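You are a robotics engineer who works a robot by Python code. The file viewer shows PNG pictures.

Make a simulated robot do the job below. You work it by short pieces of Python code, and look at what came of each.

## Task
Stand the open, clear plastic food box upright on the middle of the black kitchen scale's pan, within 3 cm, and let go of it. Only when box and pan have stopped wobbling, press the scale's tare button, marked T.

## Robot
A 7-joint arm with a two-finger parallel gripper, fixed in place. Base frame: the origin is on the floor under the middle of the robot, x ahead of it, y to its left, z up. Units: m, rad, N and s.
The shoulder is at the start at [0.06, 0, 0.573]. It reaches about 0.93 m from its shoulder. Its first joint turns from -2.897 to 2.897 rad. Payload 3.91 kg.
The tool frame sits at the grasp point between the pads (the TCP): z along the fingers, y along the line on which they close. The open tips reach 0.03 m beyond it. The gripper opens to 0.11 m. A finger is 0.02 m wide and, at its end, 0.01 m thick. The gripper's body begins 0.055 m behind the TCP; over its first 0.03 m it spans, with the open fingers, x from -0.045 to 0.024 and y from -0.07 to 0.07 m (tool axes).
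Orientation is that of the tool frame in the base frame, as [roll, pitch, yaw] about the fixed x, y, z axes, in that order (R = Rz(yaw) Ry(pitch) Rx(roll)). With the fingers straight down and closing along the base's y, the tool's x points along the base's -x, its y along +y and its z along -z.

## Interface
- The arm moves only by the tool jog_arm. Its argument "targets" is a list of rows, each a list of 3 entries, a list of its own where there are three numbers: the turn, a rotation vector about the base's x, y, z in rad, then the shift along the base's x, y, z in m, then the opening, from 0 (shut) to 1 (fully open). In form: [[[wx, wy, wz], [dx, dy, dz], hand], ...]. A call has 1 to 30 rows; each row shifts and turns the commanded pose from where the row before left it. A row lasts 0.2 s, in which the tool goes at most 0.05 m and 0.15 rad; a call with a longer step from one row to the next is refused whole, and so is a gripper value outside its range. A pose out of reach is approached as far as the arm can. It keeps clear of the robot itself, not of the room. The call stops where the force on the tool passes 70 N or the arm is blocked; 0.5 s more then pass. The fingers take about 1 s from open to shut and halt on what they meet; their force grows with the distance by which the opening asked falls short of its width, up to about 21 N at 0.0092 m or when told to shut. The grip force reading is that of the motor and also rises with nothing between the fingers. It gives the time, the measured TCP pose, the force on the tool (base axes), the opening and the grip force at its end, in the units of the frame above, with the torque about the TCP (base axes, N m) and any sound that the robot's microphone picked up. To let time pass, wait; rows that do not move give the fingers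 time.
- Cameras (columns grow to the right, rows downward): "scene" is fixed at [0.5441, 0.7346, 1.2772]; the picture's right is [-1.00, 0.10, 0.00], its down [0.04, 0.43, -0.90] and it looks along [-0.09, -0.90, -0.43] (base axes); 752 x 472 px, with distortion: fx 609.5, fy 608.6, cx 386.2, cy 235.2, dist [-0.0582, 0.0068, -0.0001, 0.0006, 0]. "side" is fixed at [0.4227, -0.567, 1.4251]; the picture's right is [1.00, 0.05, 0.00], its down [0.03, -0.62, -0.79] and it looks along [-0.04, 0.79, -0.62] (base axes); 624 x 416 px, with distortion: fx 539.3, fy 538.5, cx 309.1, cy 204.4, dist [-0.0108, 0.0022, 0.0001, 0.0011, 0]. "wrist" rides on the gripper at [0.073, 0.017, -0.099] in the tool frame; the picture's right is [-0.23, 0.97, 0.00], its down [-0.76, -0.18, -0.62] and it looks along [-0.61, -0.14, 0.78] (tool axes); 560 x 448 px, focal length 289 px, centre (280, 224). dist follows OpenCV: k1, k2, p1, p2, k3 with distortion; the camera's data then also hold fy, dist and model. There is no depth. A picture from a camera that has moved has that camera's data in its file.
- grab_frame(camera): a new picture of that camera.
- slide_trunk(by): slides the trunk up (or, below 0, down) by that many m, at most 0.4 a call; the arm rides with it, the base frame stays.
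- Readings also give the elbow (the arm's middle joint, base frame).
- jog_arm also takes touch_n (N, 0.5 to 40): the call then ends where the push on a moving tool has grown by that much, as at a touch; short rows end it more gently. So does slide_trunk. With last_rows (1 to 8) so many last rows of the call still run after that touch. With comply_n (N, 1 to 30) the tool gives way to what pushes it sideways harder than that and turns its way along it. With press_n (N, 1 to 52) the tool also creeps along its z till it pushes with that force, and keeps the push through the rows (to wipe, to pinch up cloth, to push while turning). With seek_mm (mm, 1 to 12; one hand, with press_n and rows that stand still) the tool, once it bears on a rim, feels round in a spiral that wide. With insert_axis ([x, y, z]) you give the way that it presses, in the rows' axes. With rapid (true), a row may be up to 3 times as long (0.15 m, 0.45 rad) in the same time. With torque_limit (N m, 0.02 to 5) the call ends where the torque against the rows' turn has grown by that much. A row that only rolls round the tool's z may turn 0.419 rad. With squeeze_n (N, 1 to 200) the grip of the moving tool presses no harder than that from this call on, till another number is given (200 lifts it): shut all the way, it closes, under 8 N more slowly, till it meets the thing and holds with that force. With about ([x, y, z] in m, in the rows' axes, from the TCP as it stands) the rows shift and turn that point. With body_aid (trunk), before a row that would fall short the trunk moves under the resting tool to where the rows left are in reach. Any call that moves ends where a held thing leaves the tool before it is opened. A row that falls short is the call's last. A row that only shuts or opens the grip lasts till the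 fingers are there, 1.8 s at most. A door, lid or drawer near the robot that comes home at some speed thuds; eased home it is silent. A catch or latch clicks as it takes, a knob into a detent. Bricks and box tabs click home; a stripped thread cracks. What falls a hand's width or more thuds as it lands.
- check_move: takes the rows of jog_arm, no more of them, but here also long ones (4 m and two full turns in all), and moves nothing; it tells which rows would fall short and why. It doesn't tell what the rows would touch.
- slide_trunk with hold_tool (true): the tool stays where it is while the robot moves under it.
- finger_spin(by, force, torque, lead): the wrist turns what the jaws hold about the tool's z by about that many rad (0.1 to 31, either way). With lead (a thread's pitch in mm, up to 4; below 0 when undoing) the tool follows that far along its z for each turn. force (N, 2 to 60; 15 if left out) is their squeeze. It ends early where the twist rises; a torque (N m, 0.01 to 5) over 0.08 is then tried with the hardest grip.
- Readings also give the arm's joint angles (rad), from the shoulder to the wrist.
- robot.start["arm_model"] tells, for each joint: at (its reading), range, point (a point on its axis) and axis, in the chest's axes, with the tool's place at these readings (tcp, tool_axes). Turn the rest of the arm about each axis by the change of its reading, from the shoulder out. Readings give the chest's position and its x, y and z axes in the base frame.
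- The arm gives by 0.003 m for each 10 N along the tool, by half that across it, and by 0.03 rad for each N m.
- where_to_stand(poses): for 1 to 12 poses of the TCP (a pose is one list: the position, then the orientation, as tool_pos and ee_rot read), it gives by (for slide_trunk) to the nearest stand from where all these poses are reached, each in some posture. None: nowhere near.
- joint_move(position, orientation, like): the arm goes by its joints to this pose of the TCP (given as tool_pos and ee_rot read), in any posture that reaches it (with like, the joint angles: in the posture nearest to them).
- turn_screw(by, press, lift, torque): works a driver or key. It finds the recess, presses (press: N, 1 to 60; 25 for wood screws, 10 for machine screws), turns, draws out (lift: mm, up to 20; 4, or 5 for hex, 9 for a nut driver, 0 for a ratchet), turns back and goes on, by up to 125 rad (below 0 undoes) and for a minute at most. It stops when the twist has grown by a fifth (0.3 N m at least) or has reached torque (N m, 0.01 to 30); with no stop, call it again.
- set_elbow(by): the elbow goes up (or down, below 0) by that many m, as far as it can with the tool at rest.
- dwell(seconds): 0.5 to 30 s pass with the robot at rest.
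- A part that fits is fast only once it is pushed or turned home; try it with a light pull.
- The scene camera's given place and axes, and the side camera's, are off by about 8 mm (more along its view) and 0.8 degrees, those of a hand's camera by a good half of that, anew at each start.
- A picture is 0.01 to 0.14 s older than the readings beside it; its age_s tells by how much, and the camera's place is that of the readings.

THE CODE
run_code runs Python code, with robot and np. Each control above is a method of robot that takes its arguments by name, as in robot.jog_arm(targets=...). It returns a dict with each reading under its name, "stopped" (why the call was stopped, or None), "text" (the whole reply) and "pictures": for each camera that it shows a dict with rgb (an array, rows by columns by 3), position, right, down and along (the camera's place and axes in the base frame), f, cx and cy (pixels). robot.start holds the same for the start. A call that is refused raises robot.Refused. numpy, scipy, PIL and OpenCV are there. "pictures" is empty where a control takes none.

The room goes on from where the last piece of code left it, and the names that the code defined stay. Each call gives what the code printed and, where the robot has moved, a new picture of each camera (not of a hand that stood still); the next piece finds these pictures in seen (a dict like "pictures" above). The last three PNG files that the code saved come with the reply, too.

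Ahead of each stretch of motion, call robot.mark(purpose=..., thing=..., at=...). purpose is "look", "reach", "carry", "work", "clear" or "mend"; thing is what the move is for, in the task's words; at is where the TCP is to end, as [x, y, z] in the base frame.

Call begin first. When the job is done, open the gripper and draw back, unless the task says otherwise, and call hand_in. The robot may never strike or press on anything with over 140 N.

Request:
begin()

```text
The code runs in /workdir/runs/start0.
t: 0.0
tool_pos: [0.3384, -0.0052, 0.8315]
ee_rot: [3.141, 0.001, -3.141]
ft_force: [1.1, -0.7, 0.0]
torque: [-0.01, -0.01, 0.03]
opening: 0.1101
grip_force: 0.1
joint angles: [-0.161, -0.258, -0.133, 1.667, -0.035, 1.73, 0.026]
elbow: [0.0031, -0.0132, 0.9447]
trunk travel left (down, up): [-0.128, 0.062]
chest position: [-0.0, 0.0003, 0.5722]
chest axes: [[1.0, 0.0, -0.0003], [0.0, 1.0, -0.001], [0.0003, 0.001, 1.0]]
at 0 s; pictures: scene, wrist, side
```

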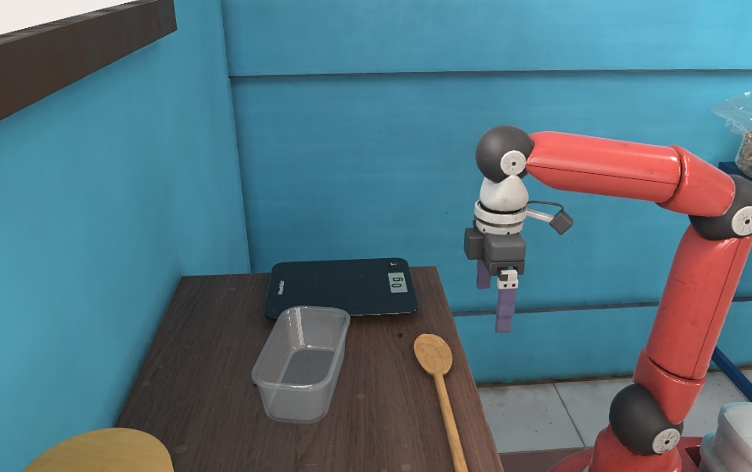

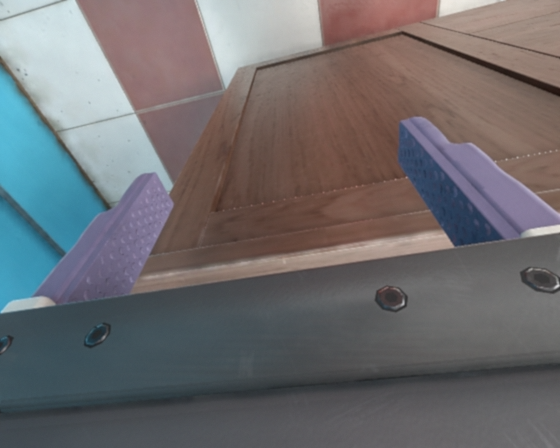

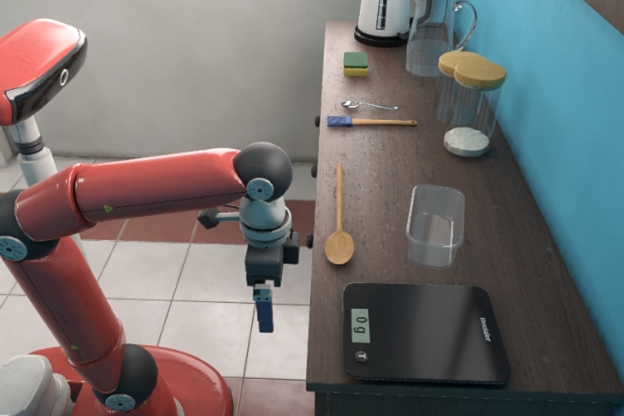

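```python
from PIL import Image
import cv2
S=robot.start
print({k:v for k,v in S.items() if k not in('pictures','text')})
for n,p in S['pictures'].items():
    print(n,{k:v for k,v in p.items() if k!='rgb'})
def crop(p,box,s,name):
    im=Image.fromarray(p['rgb']).crop(box)
    im=im.resize((im.width*s,im.height*s),Image.BICUBIC); im.save(name)
P=S['pictures']
crop(P['scene'],(230,240,450,440),5,'a.png')
crop(P['side'],(325,170,525,400),5,'b.png')
```

```text
{'stopped': None, 't': 0.0, 'tool_pos': [0.3384, -0.0052, 0.8315], 'ee_rot': [3.141, 0.001, -3.141], 'ft_force': [1.1, -0.7, 0.0], 'torque': [-0.01, -0.01, 0.03], 'opening': 0.1101, 'grip_force': 0.1, 'joint angles': [-0.161, -0.258, -0.133, 1.667, -0.035, 1.73, 0.026], 'elbow': [0.0031, -0.0132, 0.9447], 'trunk travel left (down, up)': [-0.128, 0.062], 'chest position': [-0.0, 0.0003, 0.5722], 'chest axes': [[1.0, 0.0, -0.0003], [0.0, 1.0, -0.001], [0.0003, 0.001, 1.0]], 'arm_model': {'at': [-0.1597, -0.25848, -0.13299, 1.66749, -0.03403, 1.72997, 0.02653], 'range': [[-2.86234, 2.86234], [-1.46608, 2.05949], [-2.56563, 2.56563], [0.03491, 2.56563], [-2.86234, 2.86234], [-2.00713, 2.00713], [-3.00197, 3.00197]], 'point': [[0.0599, -0.0004, -0.1673], [0.0598, -0.0006, 0.0002], [0.0314, -0.0052, 0.1088], [0.002, -0.0153, 0.3718], [0.1051, -0.014, 0.4269], [0.3371, -0.0081, 0.4643], [0.3371, -0.008, 0.3943]], 'axis': [[0.0003, 0.001, -1.0], [-0.1591, 0.9873, 0.0009], [-0.2526, -0.0416, 0.9667], [-0.0311, 0.9989, 0.0349], [0.9869, 0.0252, 0.1592], [-0.0257, 0.9997, 0.0012], [0.0007, 0.0012, -1.0]], 'slides': [False, False, False, False, False, False, False], 'tcp': [0.3372, -0.0079, 0.2593], 'tool_axes': [[-1.0, 0.0008, -0.0007], [0.0008, 1.0, 0.0012], [0.0007, 0.0012, -1.0]]}}
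scene {'position': array([0.5441, 0.7346, 1.2772]), 'right': array([-0.9952,  0.0981,  0.    ]), 'down': array([ 0.042 ,  0.4256, -0.904 ]), 'along': array([-0.0887, -0.8996, -0.4276]), 'f': 609.5, 'cx': 386.2, 'cy': 235.2, 'fy': 608.6, 'dist': array([-0.0582,  0.0068, -0.0001,  0.0006,  0.    ]), 'model': 'radial', 'age_s': 0.049}
wrist {'position': array([0.2661, 0.0106, 0.9302]), 'right': array([ 0.227 ,  0.9739, -0.0029]), 'down': array([ 0.7617, -0.1756,  0.6237]), 'along': array([ 0.6069, -0.1438, -0.7817]), 'f': 288.7, 'cx': 280.0, 'cy': 224.0, 'age_s': 0.049}
side {'position': array([ 0.4227, -0.567 ,  1.4251]), 'right': array([0.9989, 0.0474, 0.    ]), 'down': array([ 0.0292, -0.6151, -0.7879]), 'along': array([-0.0373,  0.787 , -0.6158]), 'f': 539.3, 'cx': 309.1, 'cy': 204.4, 'fy': 538.5, 'dist': array([-0.0108,  0.0022,  0.0001,  0.0011,  0.    ]), 'model': 'radial', 'age_s': 0.038}
at 0 s; pictures: a.png, b.png
```

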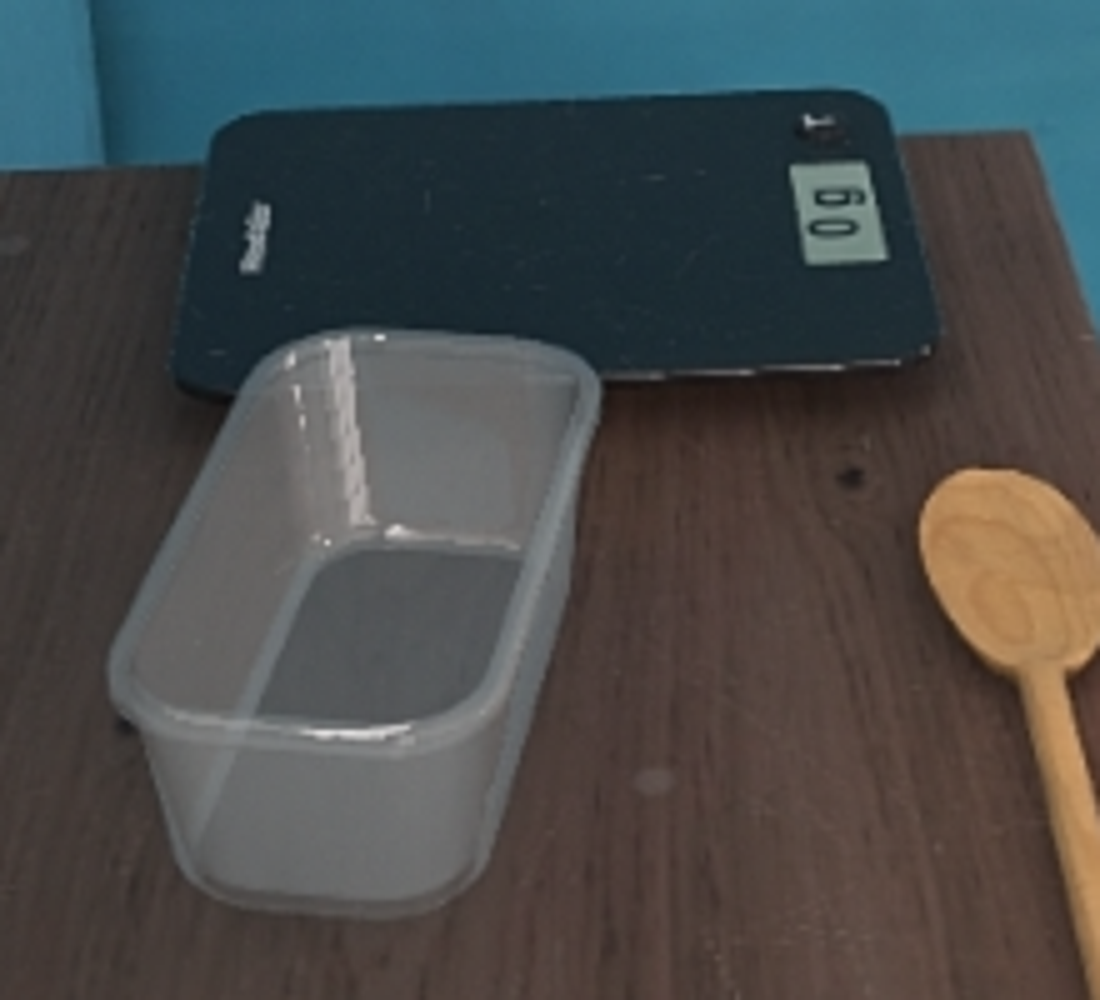

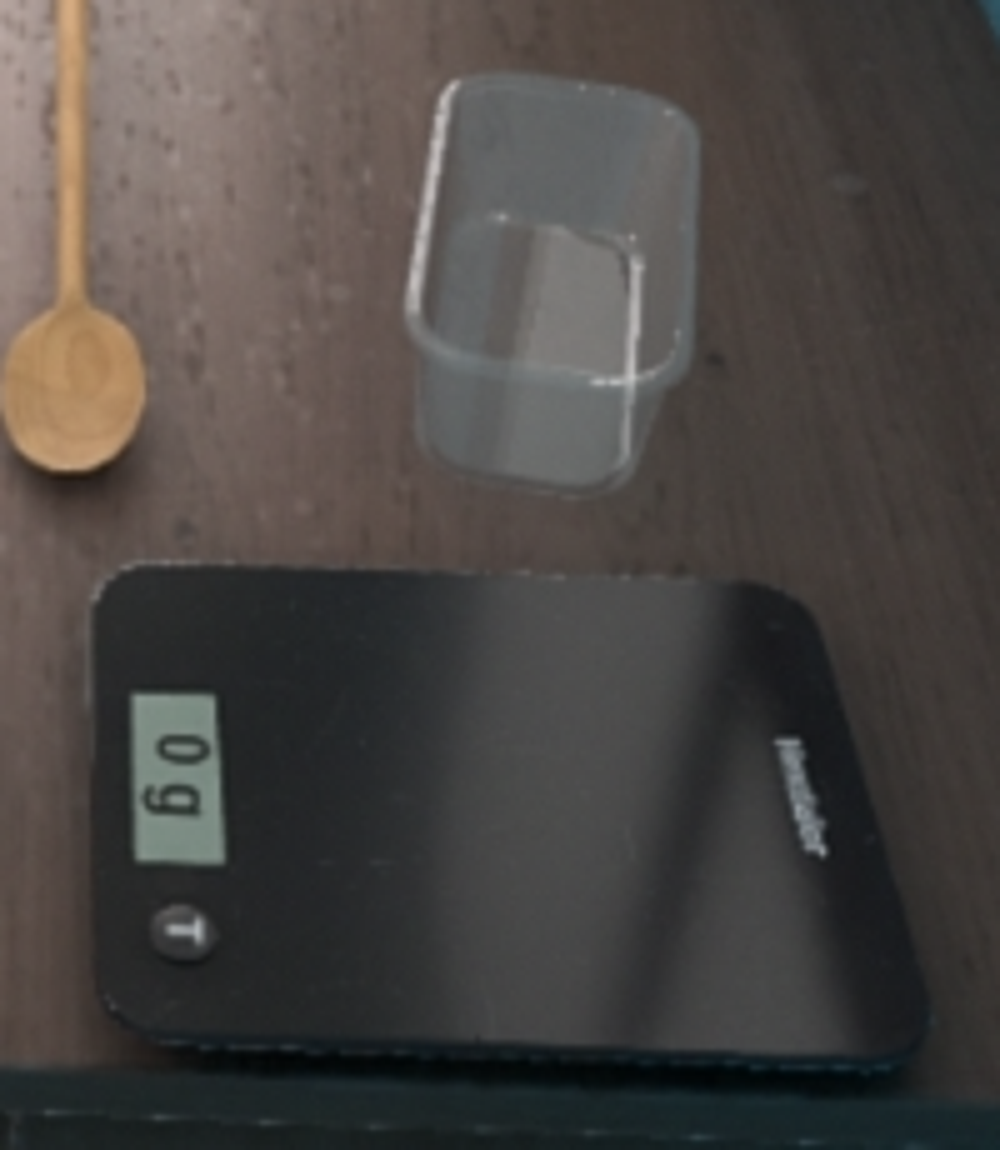

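```python
from scipy.spatial.transform import Rotation as Rot
from scipy.optimize import least_squares
def K(p): return np.array([[p['f'],0,p['cx']],[0,p.get('fy',p['f']),p['cy']],[0,0,1.]])
def D(p): return np.array(p.get('dist',np.zeros(5)),float)
def RM(p): return np.array([p['right'],p['down'],p['along']],float)
def ray(p,uv):
    x=cv2.undistortPoints(np.array([[uv]],float),K(p),D(p))[0,0]
    d=RM(p).T@np.array([x[0],x[1],1]); return np.array(p['position'],float),d/np.linalg.norm(d)
def proj(p,X):
    X=np.atleast_2d(np.array(X,float)); Xc=(X-p['position'])@RM(p).T
    return cv2.projectPoints(Xc,np.zeros(3),np.zeros(3),K(p),D(p))[0][:,0]
def tri(obs):
    A=np.zeros((3,3));b=np.zeros(3);rs=[ray(p,uv) for p,uv in obs]
    for o,d in rs:
        M=np.eye(3)-np.outer(d,d);A+=M;b+=M@o
    X=np.linalg.solve(A,b)
    return X,[round(float(np.linalg.norm(np.cross(X-o,d))),4) for o,d in rs]
def onz(p,uv,z):
    o,d=ray(p,uv);return o+d*(z-o[2])/d[2]
A=lambda u,v:(230+u/5-.5,240+v/5-.5)
B=lambda u,v:(325+u/5-.5,170+v/5-.5)
sc,si=P['scene'],P['side']
np.set_printoptions(precision=4,suppress=True)
pairs={'T':(A(819,122),B(184,931)),
'd1':(A(789,166),B(226,864)),'d2':(A(863,161),B(137,861)),'d3':(A(888,260),B(132,693)),'d4':(A(807,265),B(215,695)),
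'logo':(A(256,238),B(802,797)),
'corner':(A(1027,130),(306,383)),
'spoontip':(A(980,470),B(70,473)),
'spot':(A(655,780),B(338,293)),
'knot':(A(851,476),B(186,528)),
'knot2':(A(122,722),B(714,359))}
for k,(a,b) in pairs.items(): print(k,*tri([(sc,a),(si,b)]))
crop(sc,(450,190,590,345),7,'a.png')
crop(si,(190,190,330,345),7,'b.png')
R0=Rot.from_euler('xyz',S['ee_rot']).as_matrix();T0=np.array(S['tool_pos'])
for y in(-.06,.06):
    X=T0+R0@np.array([0,y,.03]);print(X,(proj(sc,X)-[450,190]+.5)*7,(proj(si,X)-[190,190]+.5)*7)
```

```text
T [ 0.4601 -0.1192  0.8208] [0.0115, 0.0115]
d1 [ 0.4722 -0.0952  0.8188] [0.0116, 0.0116]
d2 [ 0.4484 -0.0951  0.8189] [0.011, 0.011]
d3 [ 0.4482 -0.0343  0.8187] [0.0107, 0.0107]
d4 [ 0.4723 -0.0344  0.8187] [0.0109, 0.0109]
logo [ 0.6346 -0.0686  0.8202] [0.0112, 0.0112]
corner [ 0.3873 -0.148   0.7974] [0.0116, 0.0116]
spoontip [0.433  0.0647 0.8108] [0.0076, 0.0076]
spot [0.5271 0.1687 0.8015] [0.0084, 0.0084]
knot [0.4682 0.0503 0.8019] [0.0099, 0.0099]
knot2 [0.6536 0.1356 0.803 ] [0.0079, 0.0079]
[ 0.3385 -0.0652  0.8015] [[128.2547 686.2413]] [[546.3386 972.3391]]
[0.3384 0.0548 0.8015] [[261.8343 993.1173]] [[601.5924 561.5948]]
at 0 s; pictures: a.png, b.png
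```

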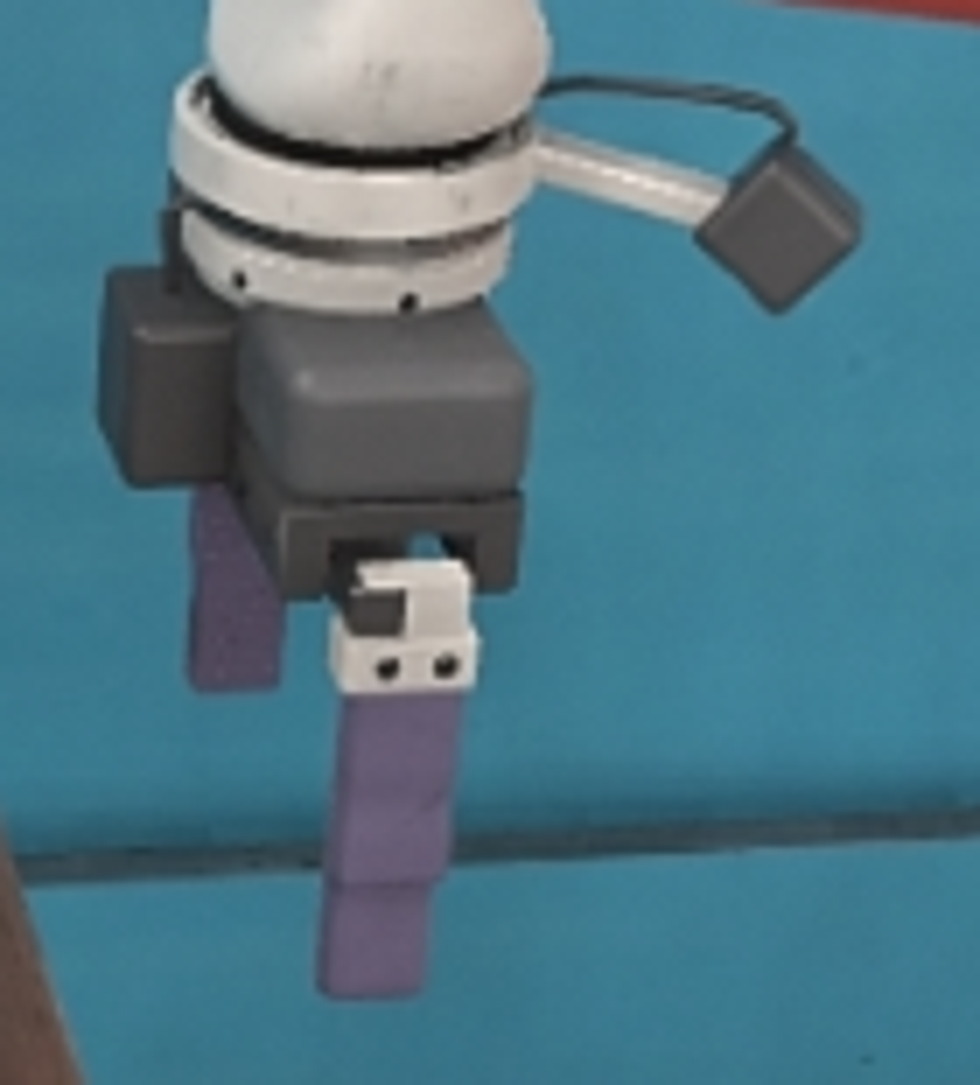

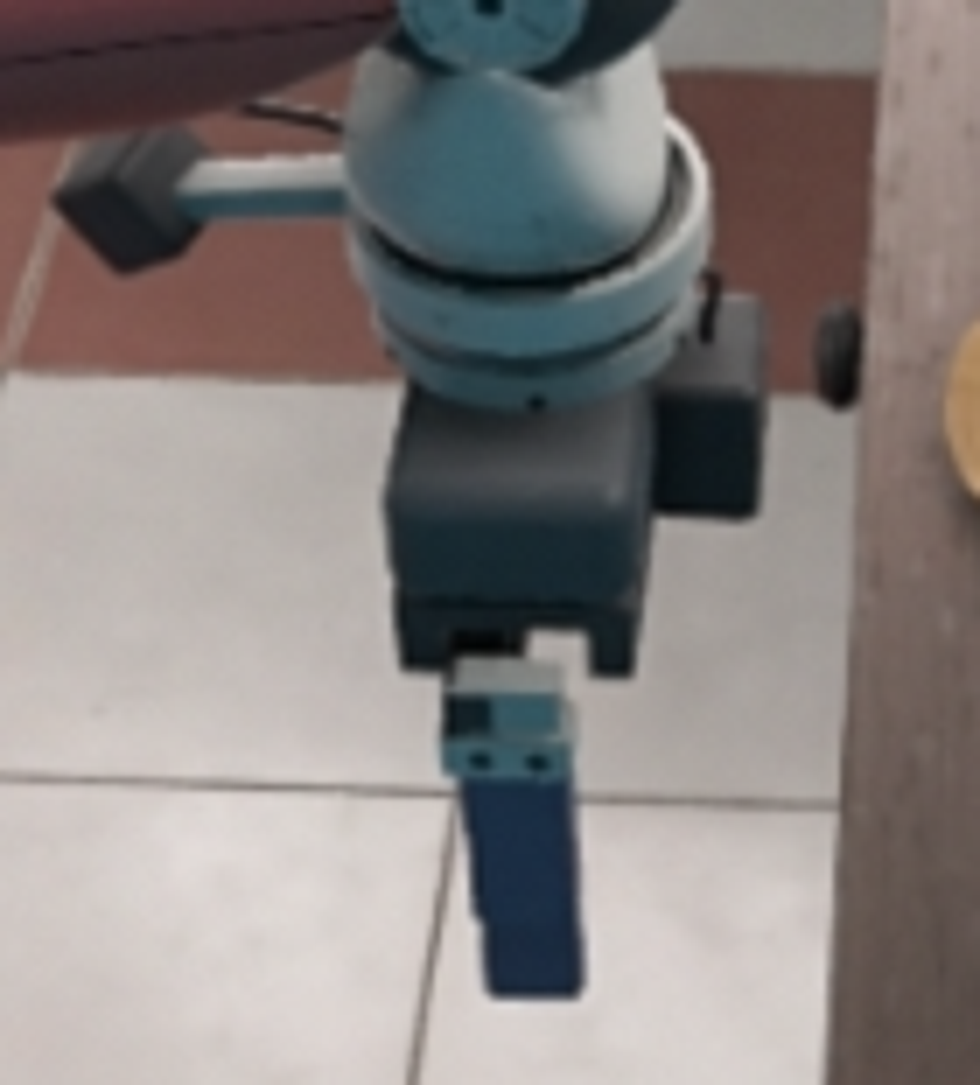

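```python
def tiles(items,name,r=20,s=10):
    ims=[]
    for p,(u,v) in items:
        im=Image.fromarray(p['rgb']).crop((u-r,v-r,u+r,v+r)).resize((2*r*s,2*r*s),Image.BICUBIC);ims.append(np.array(im))
    while len(ims)%3: ims.append(np.zeros_like(ims[0]))
    Image.fromarray(np.vstack([np.hstack(ims[i:i+3]) for i in range(0,len(ims),3)])).save(name)
tiles([(sc,(513,161)),(sc,(740,221)),(sc,(666,441)),(si,(260,189)),(si,(15,246)),(si,(120,400))],'a.png')
crop(sc,(245,295,360,430),9,'b.png')
crop(si,(395,175,475,275),12,'c.png')
```

```text
at 0 s; pictures: a.png, b.png, c.png
```

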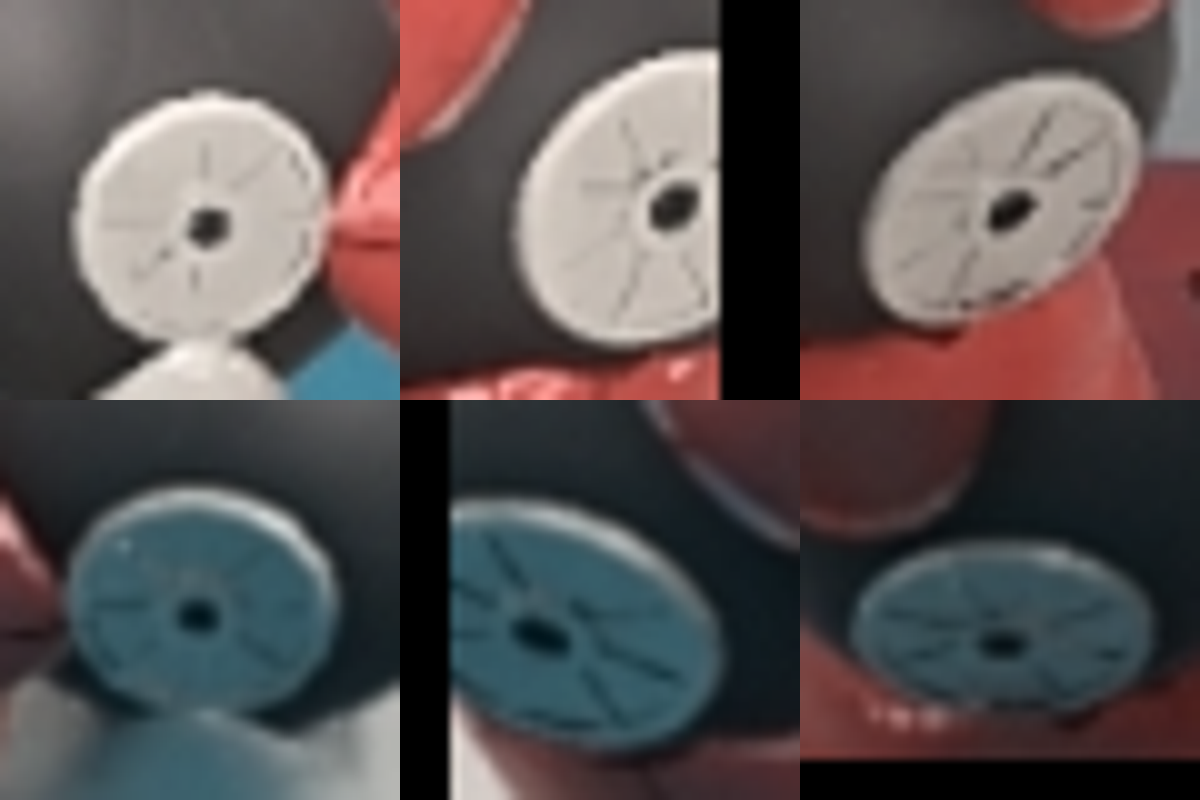

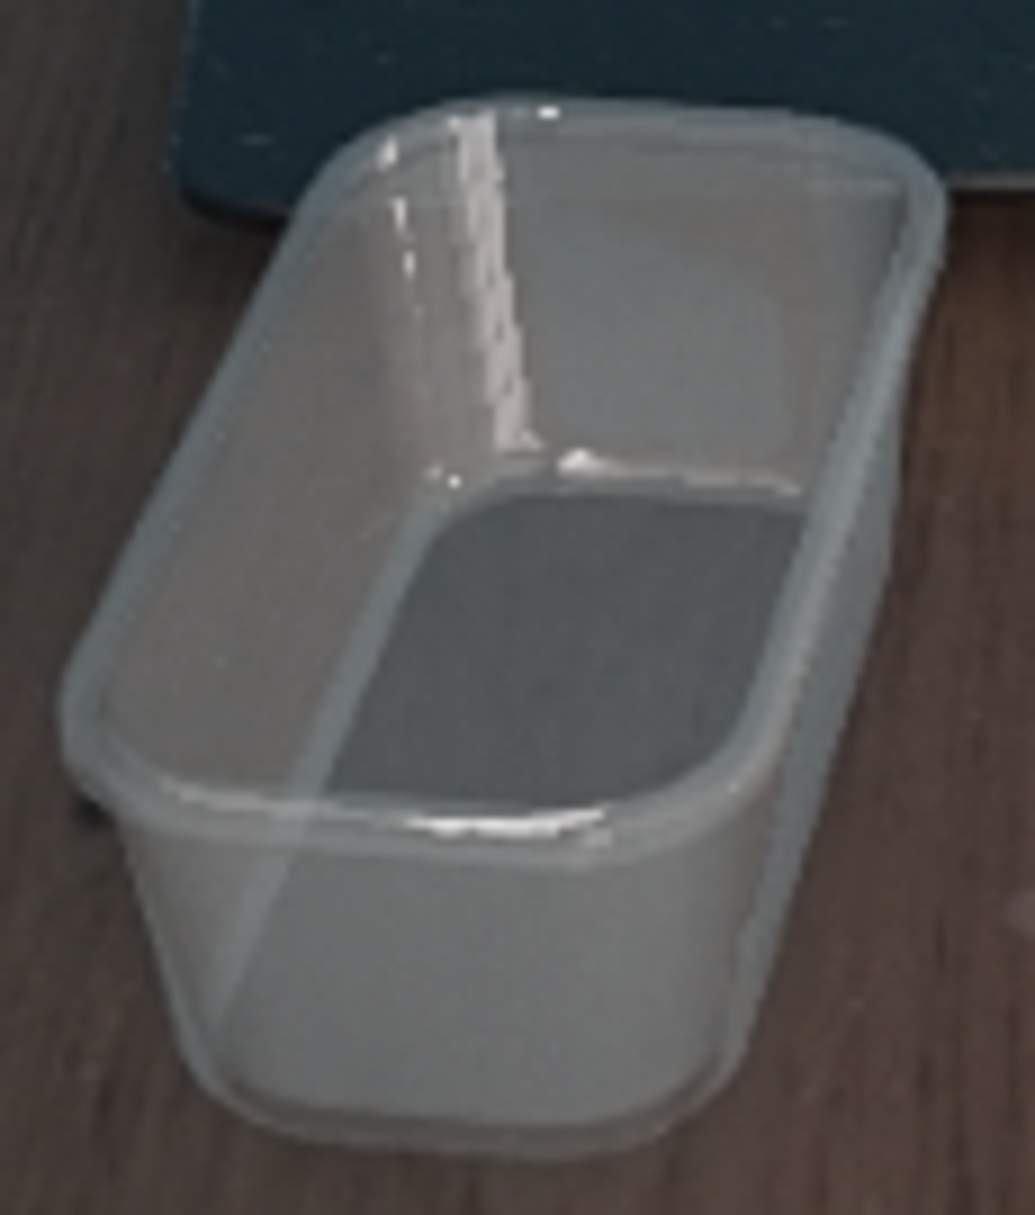

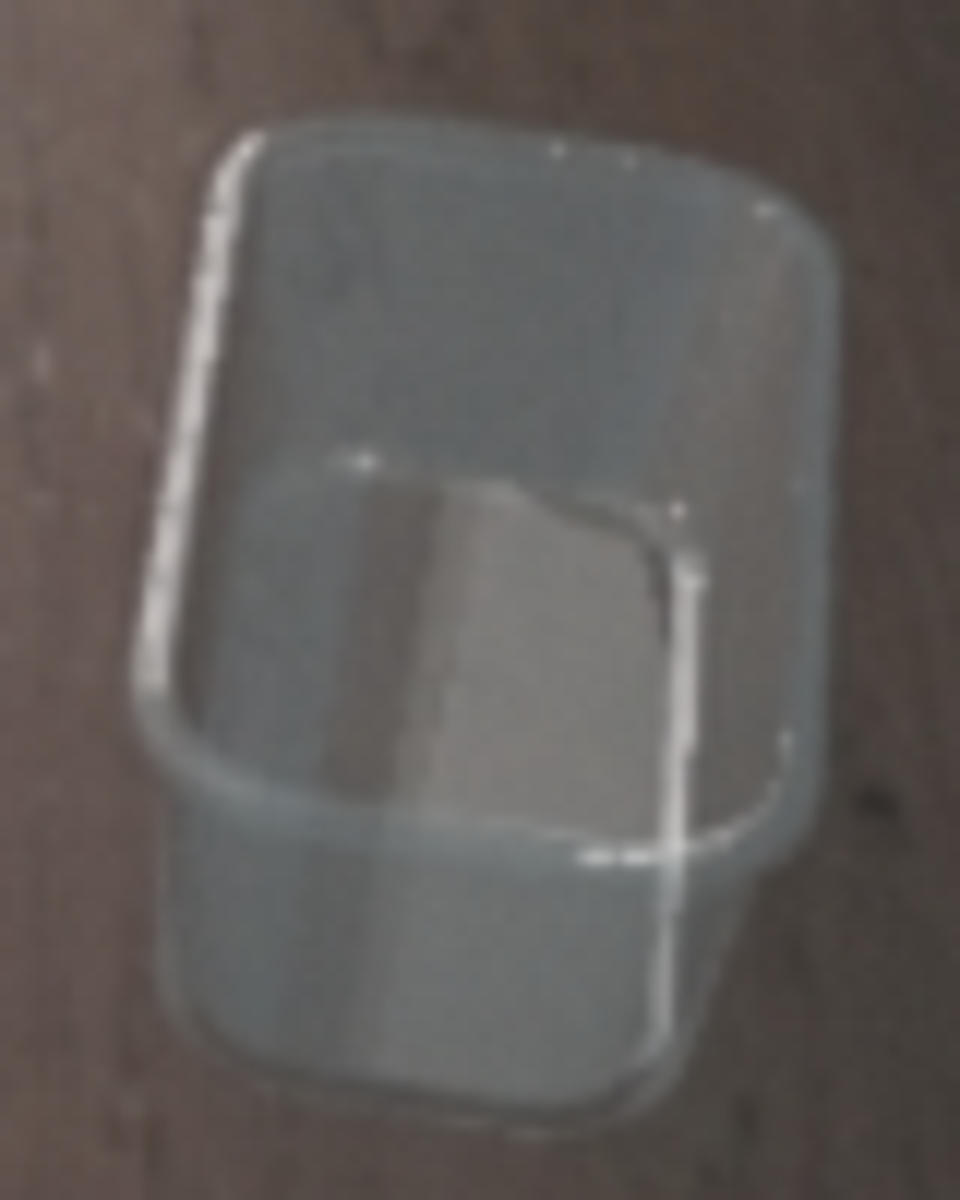

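```python
def adj(p,x):
    q=dict(p);R=Rot.from_rotvec(x[:3]).as_matrix()
    q['position']=np.array(p['position'])+x[3:6]
    for k in('right','down','along'): q[k]=R@np.array(p[k])
    return q
am=S['arm_model'];ch=np.array(S['chest position']);CA=np.array(S['chest axes']).T
jp=[ch+CA@np.array(x) for x in am['point']];ja=[CA@np.array(x) for x in am['axis']]
print(ch+CA@np.array(am['tcp']),T0,jp[3],S['elbow'])
jc=[T0-R0[:,2]*0.205,np.array(S['elbow']),jp[1]];jax=[ja[5],ja[3],ja[1]]
t=lambda c,u,v:(c[0]-20+u/10-.5,c[1]-20+v/10-.5)
dsc=[t((513,161),208,227),t((740,221),274,207),t((666,441),211,210)]
dsi=[t((260,189),199,216),t((15,246),141,237),t((120,400),200,244)]
f1=lambda u,v:(450+u/7-.5,190+v/7-.5);f2=lambda u,v:(190+u/7-.5,190+v/7-.5)
known=[(0,T0+R0@[0,.063,.03],f1(371,998)),(0,T0+R0@[0,-.055,.03],f1(235,691)),(1,T0+R0@[0,-.063,.03],f2(535,996))]
names=list(pairs)
X0=np.array([tri([(sc,pairs[k][0]),(si,pairs[k][1])])[0] for k in names])
def res(x):
    c=[adj(sc,x[:6]),adj(si,x[6:12])];r=[]
    for o in(0,6): r+=list(x[o:o+3]/0.012)+list(x[o+3:o+6]/0.008)
    for i in range(3):
        r+=list((proj(c[0],jc[i]+jax[i]*x[12+i])[0]-dsc[i])/0.9)+list((proj(c[1],jc[i]-jax[i]*x[12+i])[0]-dsi[i])/0.9)
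    for i,X,uv in known: r+=list((proj(c[i],X)[0]-uv)/0.6)
    X=x[17:].reshape(-1,3)
    for k,Xi in zip(names,X):
        s={'spoontip':2,'logo':1,'corner':1,'knot2':1}.get(k,.5)
        for j in(0,1): r+=list((proj(c[j],Xi)[0]-pairs[k][j])/s)
        if k in('corner','spot','knot','knot2'): r.append((Xi[2]-x[15])/.0005)
        if k in('d1','d2','d3','d4','logo'): r.append((Xi[2]-x[16])/.0005)
    return np.array(r)
sol=least_squares(res,np.r_[np.zeros(12),.04,.05,.06,.8,.82,X0.ravel()],x_scale=.01)
print(sol.cost,sol.x[:17]);print(np.round(sol.fun,1))
cov=np.linalg.inv(sol.jac.T@sol.jac);sd=np.sqrt(np.diag(cov))
for k,Xi,s in zip(names,sol.x[17:].reshape(-1,3),sd[17:].reshape(-1,3)):print(k,Xi,s)
xc=sol.x[:12].copy();SC=adj(sc,xc[:6]);SI=adj(si,xc[6:]);zt,zs=sol.x[15:17]
```

```text
[ 0.3373 -0.0073  0.8314] [ 0.3384 -0.0052  0.8315] [ 0.0021 -0.0146  0.944 ] [0.0031, -0.0132, 0.9447]
6.3037734588752175 [-0.0015 -0.0016  0.0189  0.0078  0.0061  0.0006 -0.0017 -0.0006 -0.003
 -0.0004  0.0041  0.0001  0.0376  0.0485  0.0567  0.8004  0.8184]
[-0.1 -0.1  1.6  1.   0.8  0.1 -0.1 -0.  -0.3 -0.   0.5  0.  -0.1 -0.5
 -0.1  0.3  0.4 -0.2  0.1 -0.1 -0.4 -0.2 -0.2  0.4 -0.2 -0.2  0.3  1.
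  0.2 -0.4  0.2  0.   0.2  0.  -0.4 -0.1 -0.4 -0.  -0.   0.4  0.3  0.4
  0.2  0.3 -0.2  0.  -0.2  0.   0.  -0.3 -0.1 -0.3 -0.1 -0.1 -0.2 -0.4
 -0.2 -0.2 -0.1  0.1 -1.1  0.1 -0.5 -0.4  0.6 -0.   0.7  0.1  0.1 -0.2
  0.2 -0.3 -0.2 -0.3  0.5 -0.4  0.5  0.5  0.5  0.3  0.6  0.1  0.1]
T [ 0.4728 -0.1178  0.8206] [0.0009 0.0013 0.0011]
d1 [ 0.4849 -0.0935  0.8184] [0.0009 0.0013 0.0009]
d2 [ 0.4609 -0.0939  0.8185] [0.0009 0.0013 0.0009]
d3 [ 0.4602 -0.0333  0.8184] [0.0008 0.0012 0.0009]
d4 [ 0.4844 -0.0328  0.8183] [0.0009 0.0013 0.0009]
logo [ 0.6481 -0.0629  0.8183] [0.0015 0.0021 0.001 ]
corner [ 0.4002 -0.1486  0.8002] [0.0013 0.0017 0.0011]
spoontip [0.4445 0.0653 0.8105] [0.0022 0.0035 0.0028]
spot [0.5379 0.1719 0.8003] [0.0011 0.0019 0.0011]
knot [0.4796 0.0517 0.8007] [0.0009 0.0014 0.001 ]
knot2 [0.6657 0.1417 0.8005] [0.0016 0.0024 0.0011]
at 0 s; pictures: none, as the robot has not moved
```

```python
def sdf(pts,cx,cy,th,a,b,r):
    q=(pts[:,:2]-[cx,cy])@np.array([[np.cos(th),-np.sin(th)],[np.sin(th),np.cos(th)]])
    d=np.abs(q)-[a-r,b-r]
    return np.linalg.norm(np.maximum(d,0),axis=1)+np.minimum(d.max(1),0)-r
def outline(cx,cy,th,a,b,r,z):
    pts=[]
    for k,(sx,sy) in enumerate([(1,1),(-1,1),(-1,-1),(1,-1)]):
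        for t_ in np.linspace(0,np.pi/2,8): pts.append([sx*(a-r)+r*np.cos(t_+k*np.pi/2),sy*(b-r)+r*np.sin(t_+k*np.pi/2)])
    pts=np.array(pts)@np.array([[np.cos(th),np.sin(th)],[-np.sin(th),np.cos(th)]])+[cx,cy]
    return np.c_[pts,np.full(len(pts),z)]
g1=lambda u,v:(245+u/9-.5,295+v/9-.5);g2=lambda u,v:(395+u/12-.5,175+v/12-.5)
r1=[g1(*p) for p in[(550,92),(700,103),(830,118),(910,152),(948,210),(440,103),(350,143),(290,215),(200,400),(120,565),(62,700),(130,790),(300,825),(500,842),(660,825),(770,750),(835,590),(890,410)]]
r2=[g2(*p) for p in[(380,117),(520,130),(680,157),(790,200),(840,280),(833,500),(826,740),(260,128),(205,200),(170,430),(132,660),(180,765),(350,820),(550,855),(680,862),(780,825)]]
def rb(x):
    pts=np.array([onz(SC,u,x[6]) for u in r1]+[onz(SI,u,x[6]) for u in r2]);return sdf(pts,*x[:6])
sb=least_squares(rb,[.6,.13,-.2,.045,.07,.02,.86],x_scale=.01);print('rim',sb.x,np.round(sb.fun*1000,1))
b1=[g1(*p) for p in[(200,1085),(290,1143),(430,1153),(570,1160),(680,1130),(742,1060),(810,850),(880,600)]]
b2=[g2(*p) for p in[(165,980),(240,1080),(400,1117),(550,1137),(660,1105)]]
pts=np.array([onz(SC,u,zt+.002) for u in b1]+[onz(SI,u,zt+.002) for u in b2])
s2=least_squares(lambda x:sdf(pts,x[0],x[1],sb.x[2],*x[2:]),[.6,.13,.035,.06,.02]);print('bottom',s2.x,np.round(s2.fun*1000,1))
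p1=[A(*p) for p in[(300,110),(550,99),(800,89),(880,103),(905,180),(935,300),(915,358),(800,368),(650,376),(175,340),(195,230),(222,130)]]
p2=[B(*p) for p in[(200,564),(450,571),(700,579),(800,598),(850,720),(910,930),(910,1045),(700,1050),(450,1044),(220,1038),(115,1010),(96,900),(91,680),(105,580)]]
pts=np.array([onz(SC,u,zs) for u in p1]+[onz(SI,u,zs) for u in p2])
s3=least_squares(lambda x:sdf(pts,*x),[.56,-.06,0,.11,.08,.02]);print('pan',s3.x,np.round(s3.fun*1000,1))
def over(p,box,s,name,curves,pts=()):
    im=Image.fromarray(p['rgb']).crop(box);im=np.array(im.resize((im.width*s,im.height*s),Image.BICUBIC))
    for c in curves:
        uv=(proj(p,c)-box[:2]+.5)*s;cv2.polylines(im,[np.round(uv).astype(np.int32)],True,(255,255,0),1)
    for X in pts:
        uv=(proj(p,X)[0]-box[:2]+.5)*s;cv2.drawMarker(im,tuple(int(round(a)) for a in uv),(255,0,0),cv2.MARKER_CROSS,14,1)
    Image.fromarray(im).save(name)
cur=[outline(*sb.x),outline(s2.x[0],s2.x[1],sb.x[2],*s2.x[2:],zt+.002),outline(*s3.x,zs)]
over(SC,(230,240,450,440),5,'a.png',cur);over(SI,(325,170,525,400),5,'b.png',cur)
# jars
for uv in[(467,143),(449,113)]: print(onz(SI,uv,zt+.005))
print(onz(SI,(481,72),.95),onz(SI,(481,72),.97),onz(SC,(100,470),.95))
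```

```text
rim [ 0.6023  0.1433 -0.1971  0.0453  0.0806  0.0278  0.8601] [ 1.3  0.9 -0.1 -0.2  0.2  0.6 -0.1  0.3 -0.2 -0.6 -0.2  0.1  0.8  0.9
  0.8 -0.1  0.5  0.3 -1.7 -0.3 -1.1  0.5  0.4  0.4  0.5  0.4 -0.4 -0.7
 -0.6  0.6 -1.1 -0.5 -1.  -0.8]
bottom [0.603  0.1433 0.0365 0.0725 0.0238] [-0.6  0.4 -0.2 -0.3  0.7  0.1  0.7  0.1 -1.5  0.2 -0.  -0.1  0.5]
pan [ 0.558  -0.0625  0.0024  0.1088  0.084   0.019 ] [-2.3 -1.4 -1.2 -1.2 -0.1  0.1  1.7  1.8  2.4 -0.4 -0.4 -2.4 -1.9 -1.6
 -1.8  0.3  1.5  1.   0.6  0.8  1.6  2.3  1.  -0.   0.8 -1.3]
[0.7218 0.4592 0.8054]
[0.7043 0.5941 0.8054]
[0.7335 0.5059 0.95  ] [0.7204 0.4609 0.97  ] [0.7286 0.4172 0.95  ]
at 0 s; pictures: a.png, b.png
```

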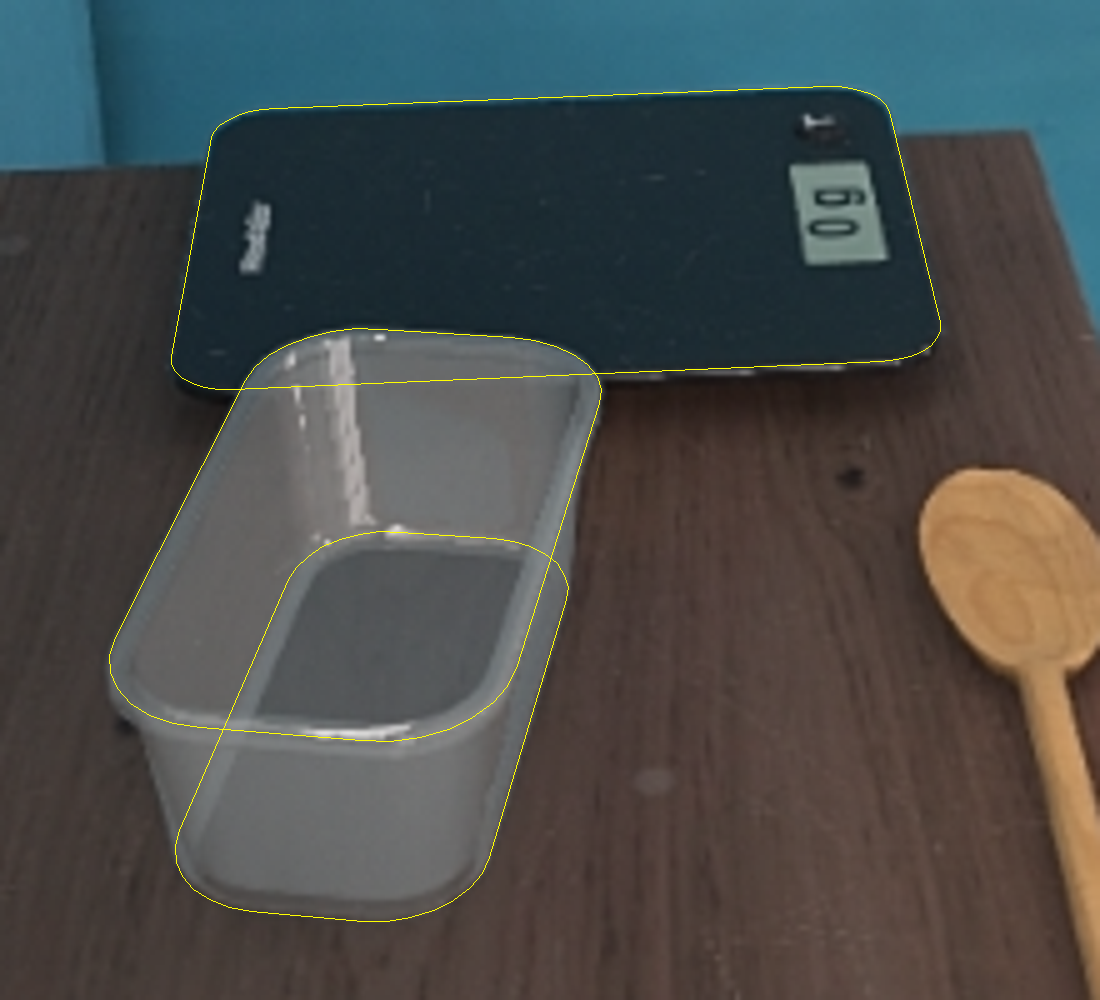

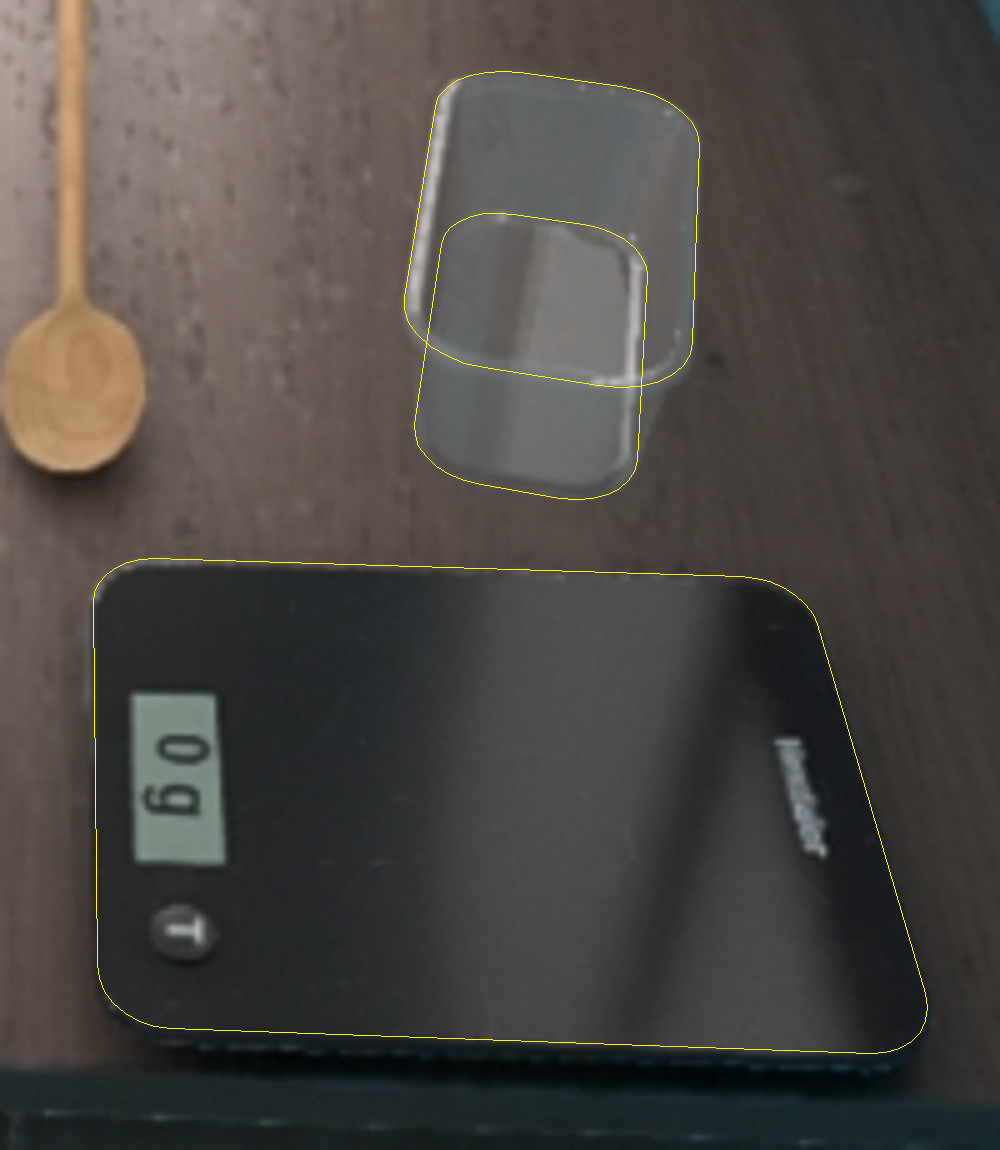

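```python
Rd=np.diag([-1.,1,-1])
def ori(yaw,lean=0,out=0):
    # yaw about z from the start; lean about the closing axis (fingers point along the box's +long axis); out about the long axis
    return (Rot.from_rotvec([0,0,yaw])*Rot.from_rotvec([-out,0,0])*Rot.from_rotvec([0,-lean,0])).as_matrix()@Rd
def pose(p,R): return [float(a) for a in list(p)+list(Rot.from_matrix(R).as_euler('xyz'))]
yg=np.pi/2-0.197
for lean in(0,.15,.25):
    R=ori(yg,lean);print(lean,R[:,2],R[:,1])
    for nm,p,Rr in[('grasp',[.6025,.1433,.852],R),('lift',[.6025,.1433,.875],R),('pre',np.array([.6025,.1433,.852])-.06*R[:,2],R),('place',[.567,-.0625,.87],ori(np.pi/2,lean)),('ret',[.567,-.0625,.925],ori(np.pi/2,lean))]:
        w=np.array(p)-.205*Rr[:,2]
        print('  ',nm,round(np.linalg.norm(w-[.06,0,.634]),3),robot.where_to_stand(poses=[pose(p,Rr)])['text'])
```

```text
0 [ 0.  0. -1.] [-0.9807  0.1957  0.    ]
   grasp 0.703 by: None
   lift 0.717 by: None
   pre 0.74 by: None
   place 0.675 by: None
   ret 0.712 by: None
0.15 [ 0.0292  0.1465 -0.9888] [-0.9807  0.1957  0.    ]
   grasp 0.691 by: None
   lift 0.705 by: None
   pre 0.726 by: None
   place 0.677 by: None
   ret 0.714 by: None
0.25 [ 0.0484  0.2426 -0.9689] [-0.9807  0.1957  0.    ]
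   grasp 0.683 by: None
   lift 0.697 by: None
   pre 0.716 by: None
   place 0.677 by: None
   ret 0.714 by: None
at 0 s; pictures: scene, wrist, side
```

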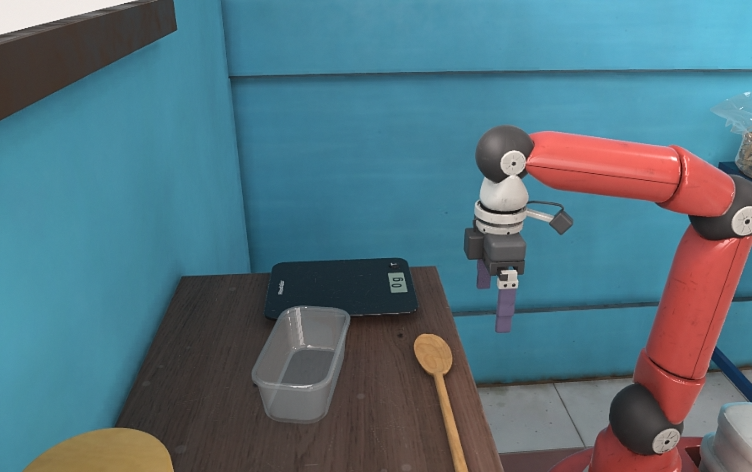

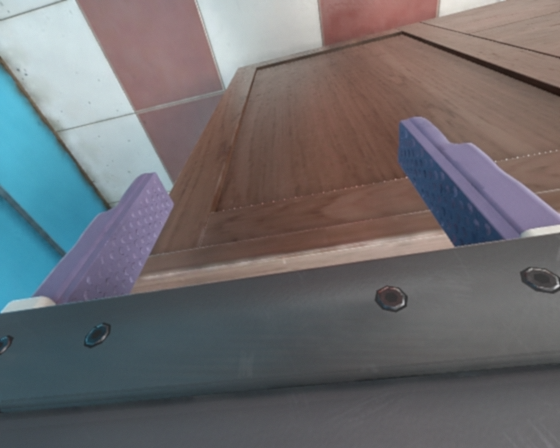

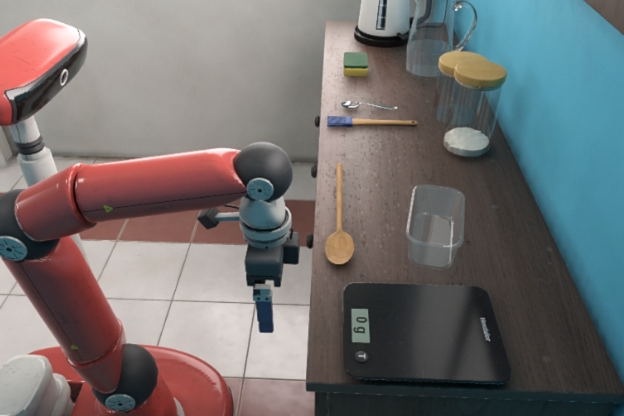

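```python
def row(p0,R0_,p1,R1,h): return [[float(a) for a in Rot.from_matrix(R1@R0_.T).as_rotvec()],[float(a) for a in np.array(p1)-np.array(p0)],float(h)]
print(robot.where_to_stand(poses=[pose(T0,R0)])['text'])
for nm,p,R in[('grasp',[.6025,.1433,.852],ori(yg)),('grasp-.06',[.6025,.1433,.792],ori(yg)),('place',[.567,-.0625,.87],ori(np.pi/2)),('place-.06',[.567,-.0625,.81],ori(np.pi/2)),('btn',[.473,-.118,.85],ori(np.pi/2)),('grasp lean',[.6025,.1433,.852],ori(yg,.4))]:
    r=robot.check_move(targets=[row(T0,R0,p,R,1)]);print(nm,r['text']);print('   ',robot.where_to_stand(poses=[pose(p,R)])['text'])
```

```text
by: 0.0
grasp would fall short: row 1 (row 1: joint 6 at its end (1 is at the shoulder); short by 0.033 m and 0.14 rad; the last pose is in reach with the trunk moved by 0.05 m; with body_aid the robot looks for a place from which the rows are in reach)
    by: None
grasp-.06 every row is in reach
    by: None
place would fall short: row 1 (row 1: joint 6 at its end (1 is at the shoulder); short by 0.011 m and 0.07 rad; the last pose is in reach with the trunk moved by 0.05 m; with body_aid the robot looks for a place from which the rows are in reach)
    by: None
place-.06 every row is in reach
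    by: 0.0
btn every row is in reach
    by: 0.0
grasp lean every row is in reach
    by: None
at 0 s; pictures: scene, wrist, side
```

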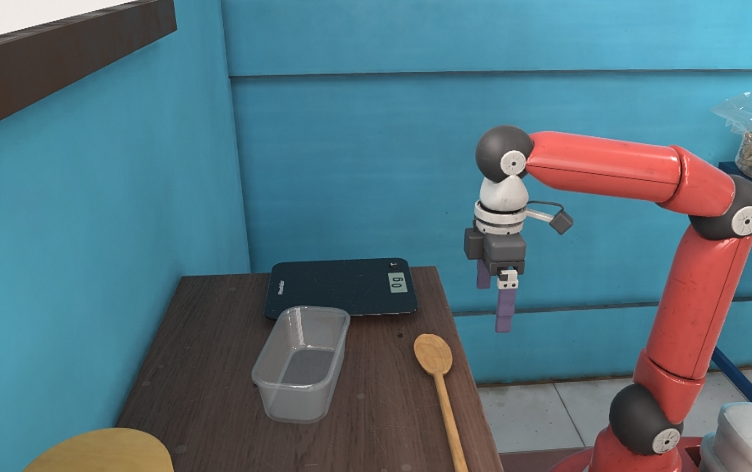

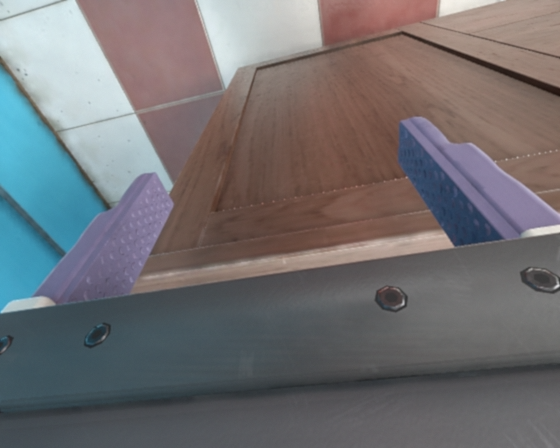

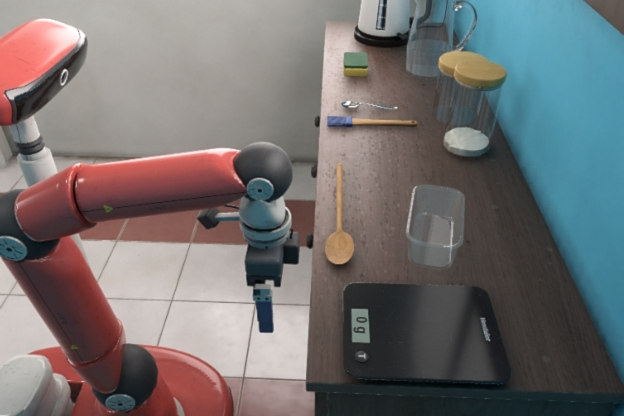

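```python
G=np.array([.6025,.1433,.852])
robot.mark(purpose="reach",thing="clear plastic food box",at=G.tolist())
r=robot.slide_trunk(by=0.06);print(r['text'])
def cur_(r): return np.array(r['tool_pos']),Rot.from_euler('xyz',r['ee_rot']).as_matrix()
p,R=cur_(r)
def rows(p,R,wps):
    out=[]
    for q,Q,h in wps:
        out.append(row(p,R,q,Q,h));p,R=q,Q
    return out
def bez(Ps,t):
    Ps=[np.array(a,float) for a in Ps]
    while len(Ps)>1: Ps=[a*(1-t)+b*t for a,b in zip(Ps,Ps[1:])]
    return Ps[0]
for lean in(0,.15,.25,.35):
    Rg=ori(yg,lean);Rp=ori(np.pi/2,lean)
    w=[([.45,.05,.92],ori(yg/2,lean/2),1),(G-.055*Rg[:,2],Rg,1),(G,Rg,1),(G+[0,-.005,.02],Rg,1),([.595,.10,.89],Rg,1),([.567,-.0625,.89],Rp,1),([.567,-.0625,.87],Rp,1),([.567,-.0625,.925],Rp,1),([.473,-.118,.92],ori(np.pi/2),1),([.473,-.118,.85],ori(np.pi/2),1)]
    print(lean,robot.check_move(targets=rows(p,R,w))['text'])
```

```text
t: 1.3
tool_pos: [0.3375, -0.0064, 0.8913]
ee_rot: [-3.14, 0.001, -3.141]
ft_force: [-1.0, -1.0, 0.5]
torque: [-0.03, 0.03, 0.01]
opening: 0.1101
grip_force: 0.0
joint angles: [-0.155, -0.258, -0.129, 1.667, -0.035, 1.731, 0.026]
elbow: [0.0047, -0.0135, 1.0062]
trunk travel left (down, up): [-0.188, 0.002]
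chest position: [-0.0001, 0.0007, 0.6336]
chest axes: [[1.0, 0.0, -0.0003], [0.0, 1.0, -0.001], [0.0003, 0.001, 1.0]]
0 would fall short: row 2, 8 (row 2: joint 6 at its end (1 is at the shoulder); short by 0.037 m and 0.14 rad; another posture of the arm reaches the last pose; with body_aid the robot looks for a place from which the rows are in reach)
0.15 would fall short: row 2, 8 (row 2: joint 6 at its end (1 is at the shoulder); short by 0.004 m and 0.017 rad; another posture of the arm reaches the last pose; with body_aid the robot looks for a place from which the rows are in reach)
0.25 would fall short: row 8 (row 8: joint 6 at its end (1 is at the shoulder); short by 0.014 m and 0.0 rad; another posture of the arm reaches the last pose; with body_aid the robot looks for a place from which the rows are in reach)
0.35 would fall short: row 8 (row 8: joint 6 at its end (1 is at the shoulder); short by 0.014 m and 0.0 rad; another posture of the arm reaches the last pose; with body_aid the robot looks for a place from which the rows are in reach)
at 1 s; pictures: scene, wrist, side
```

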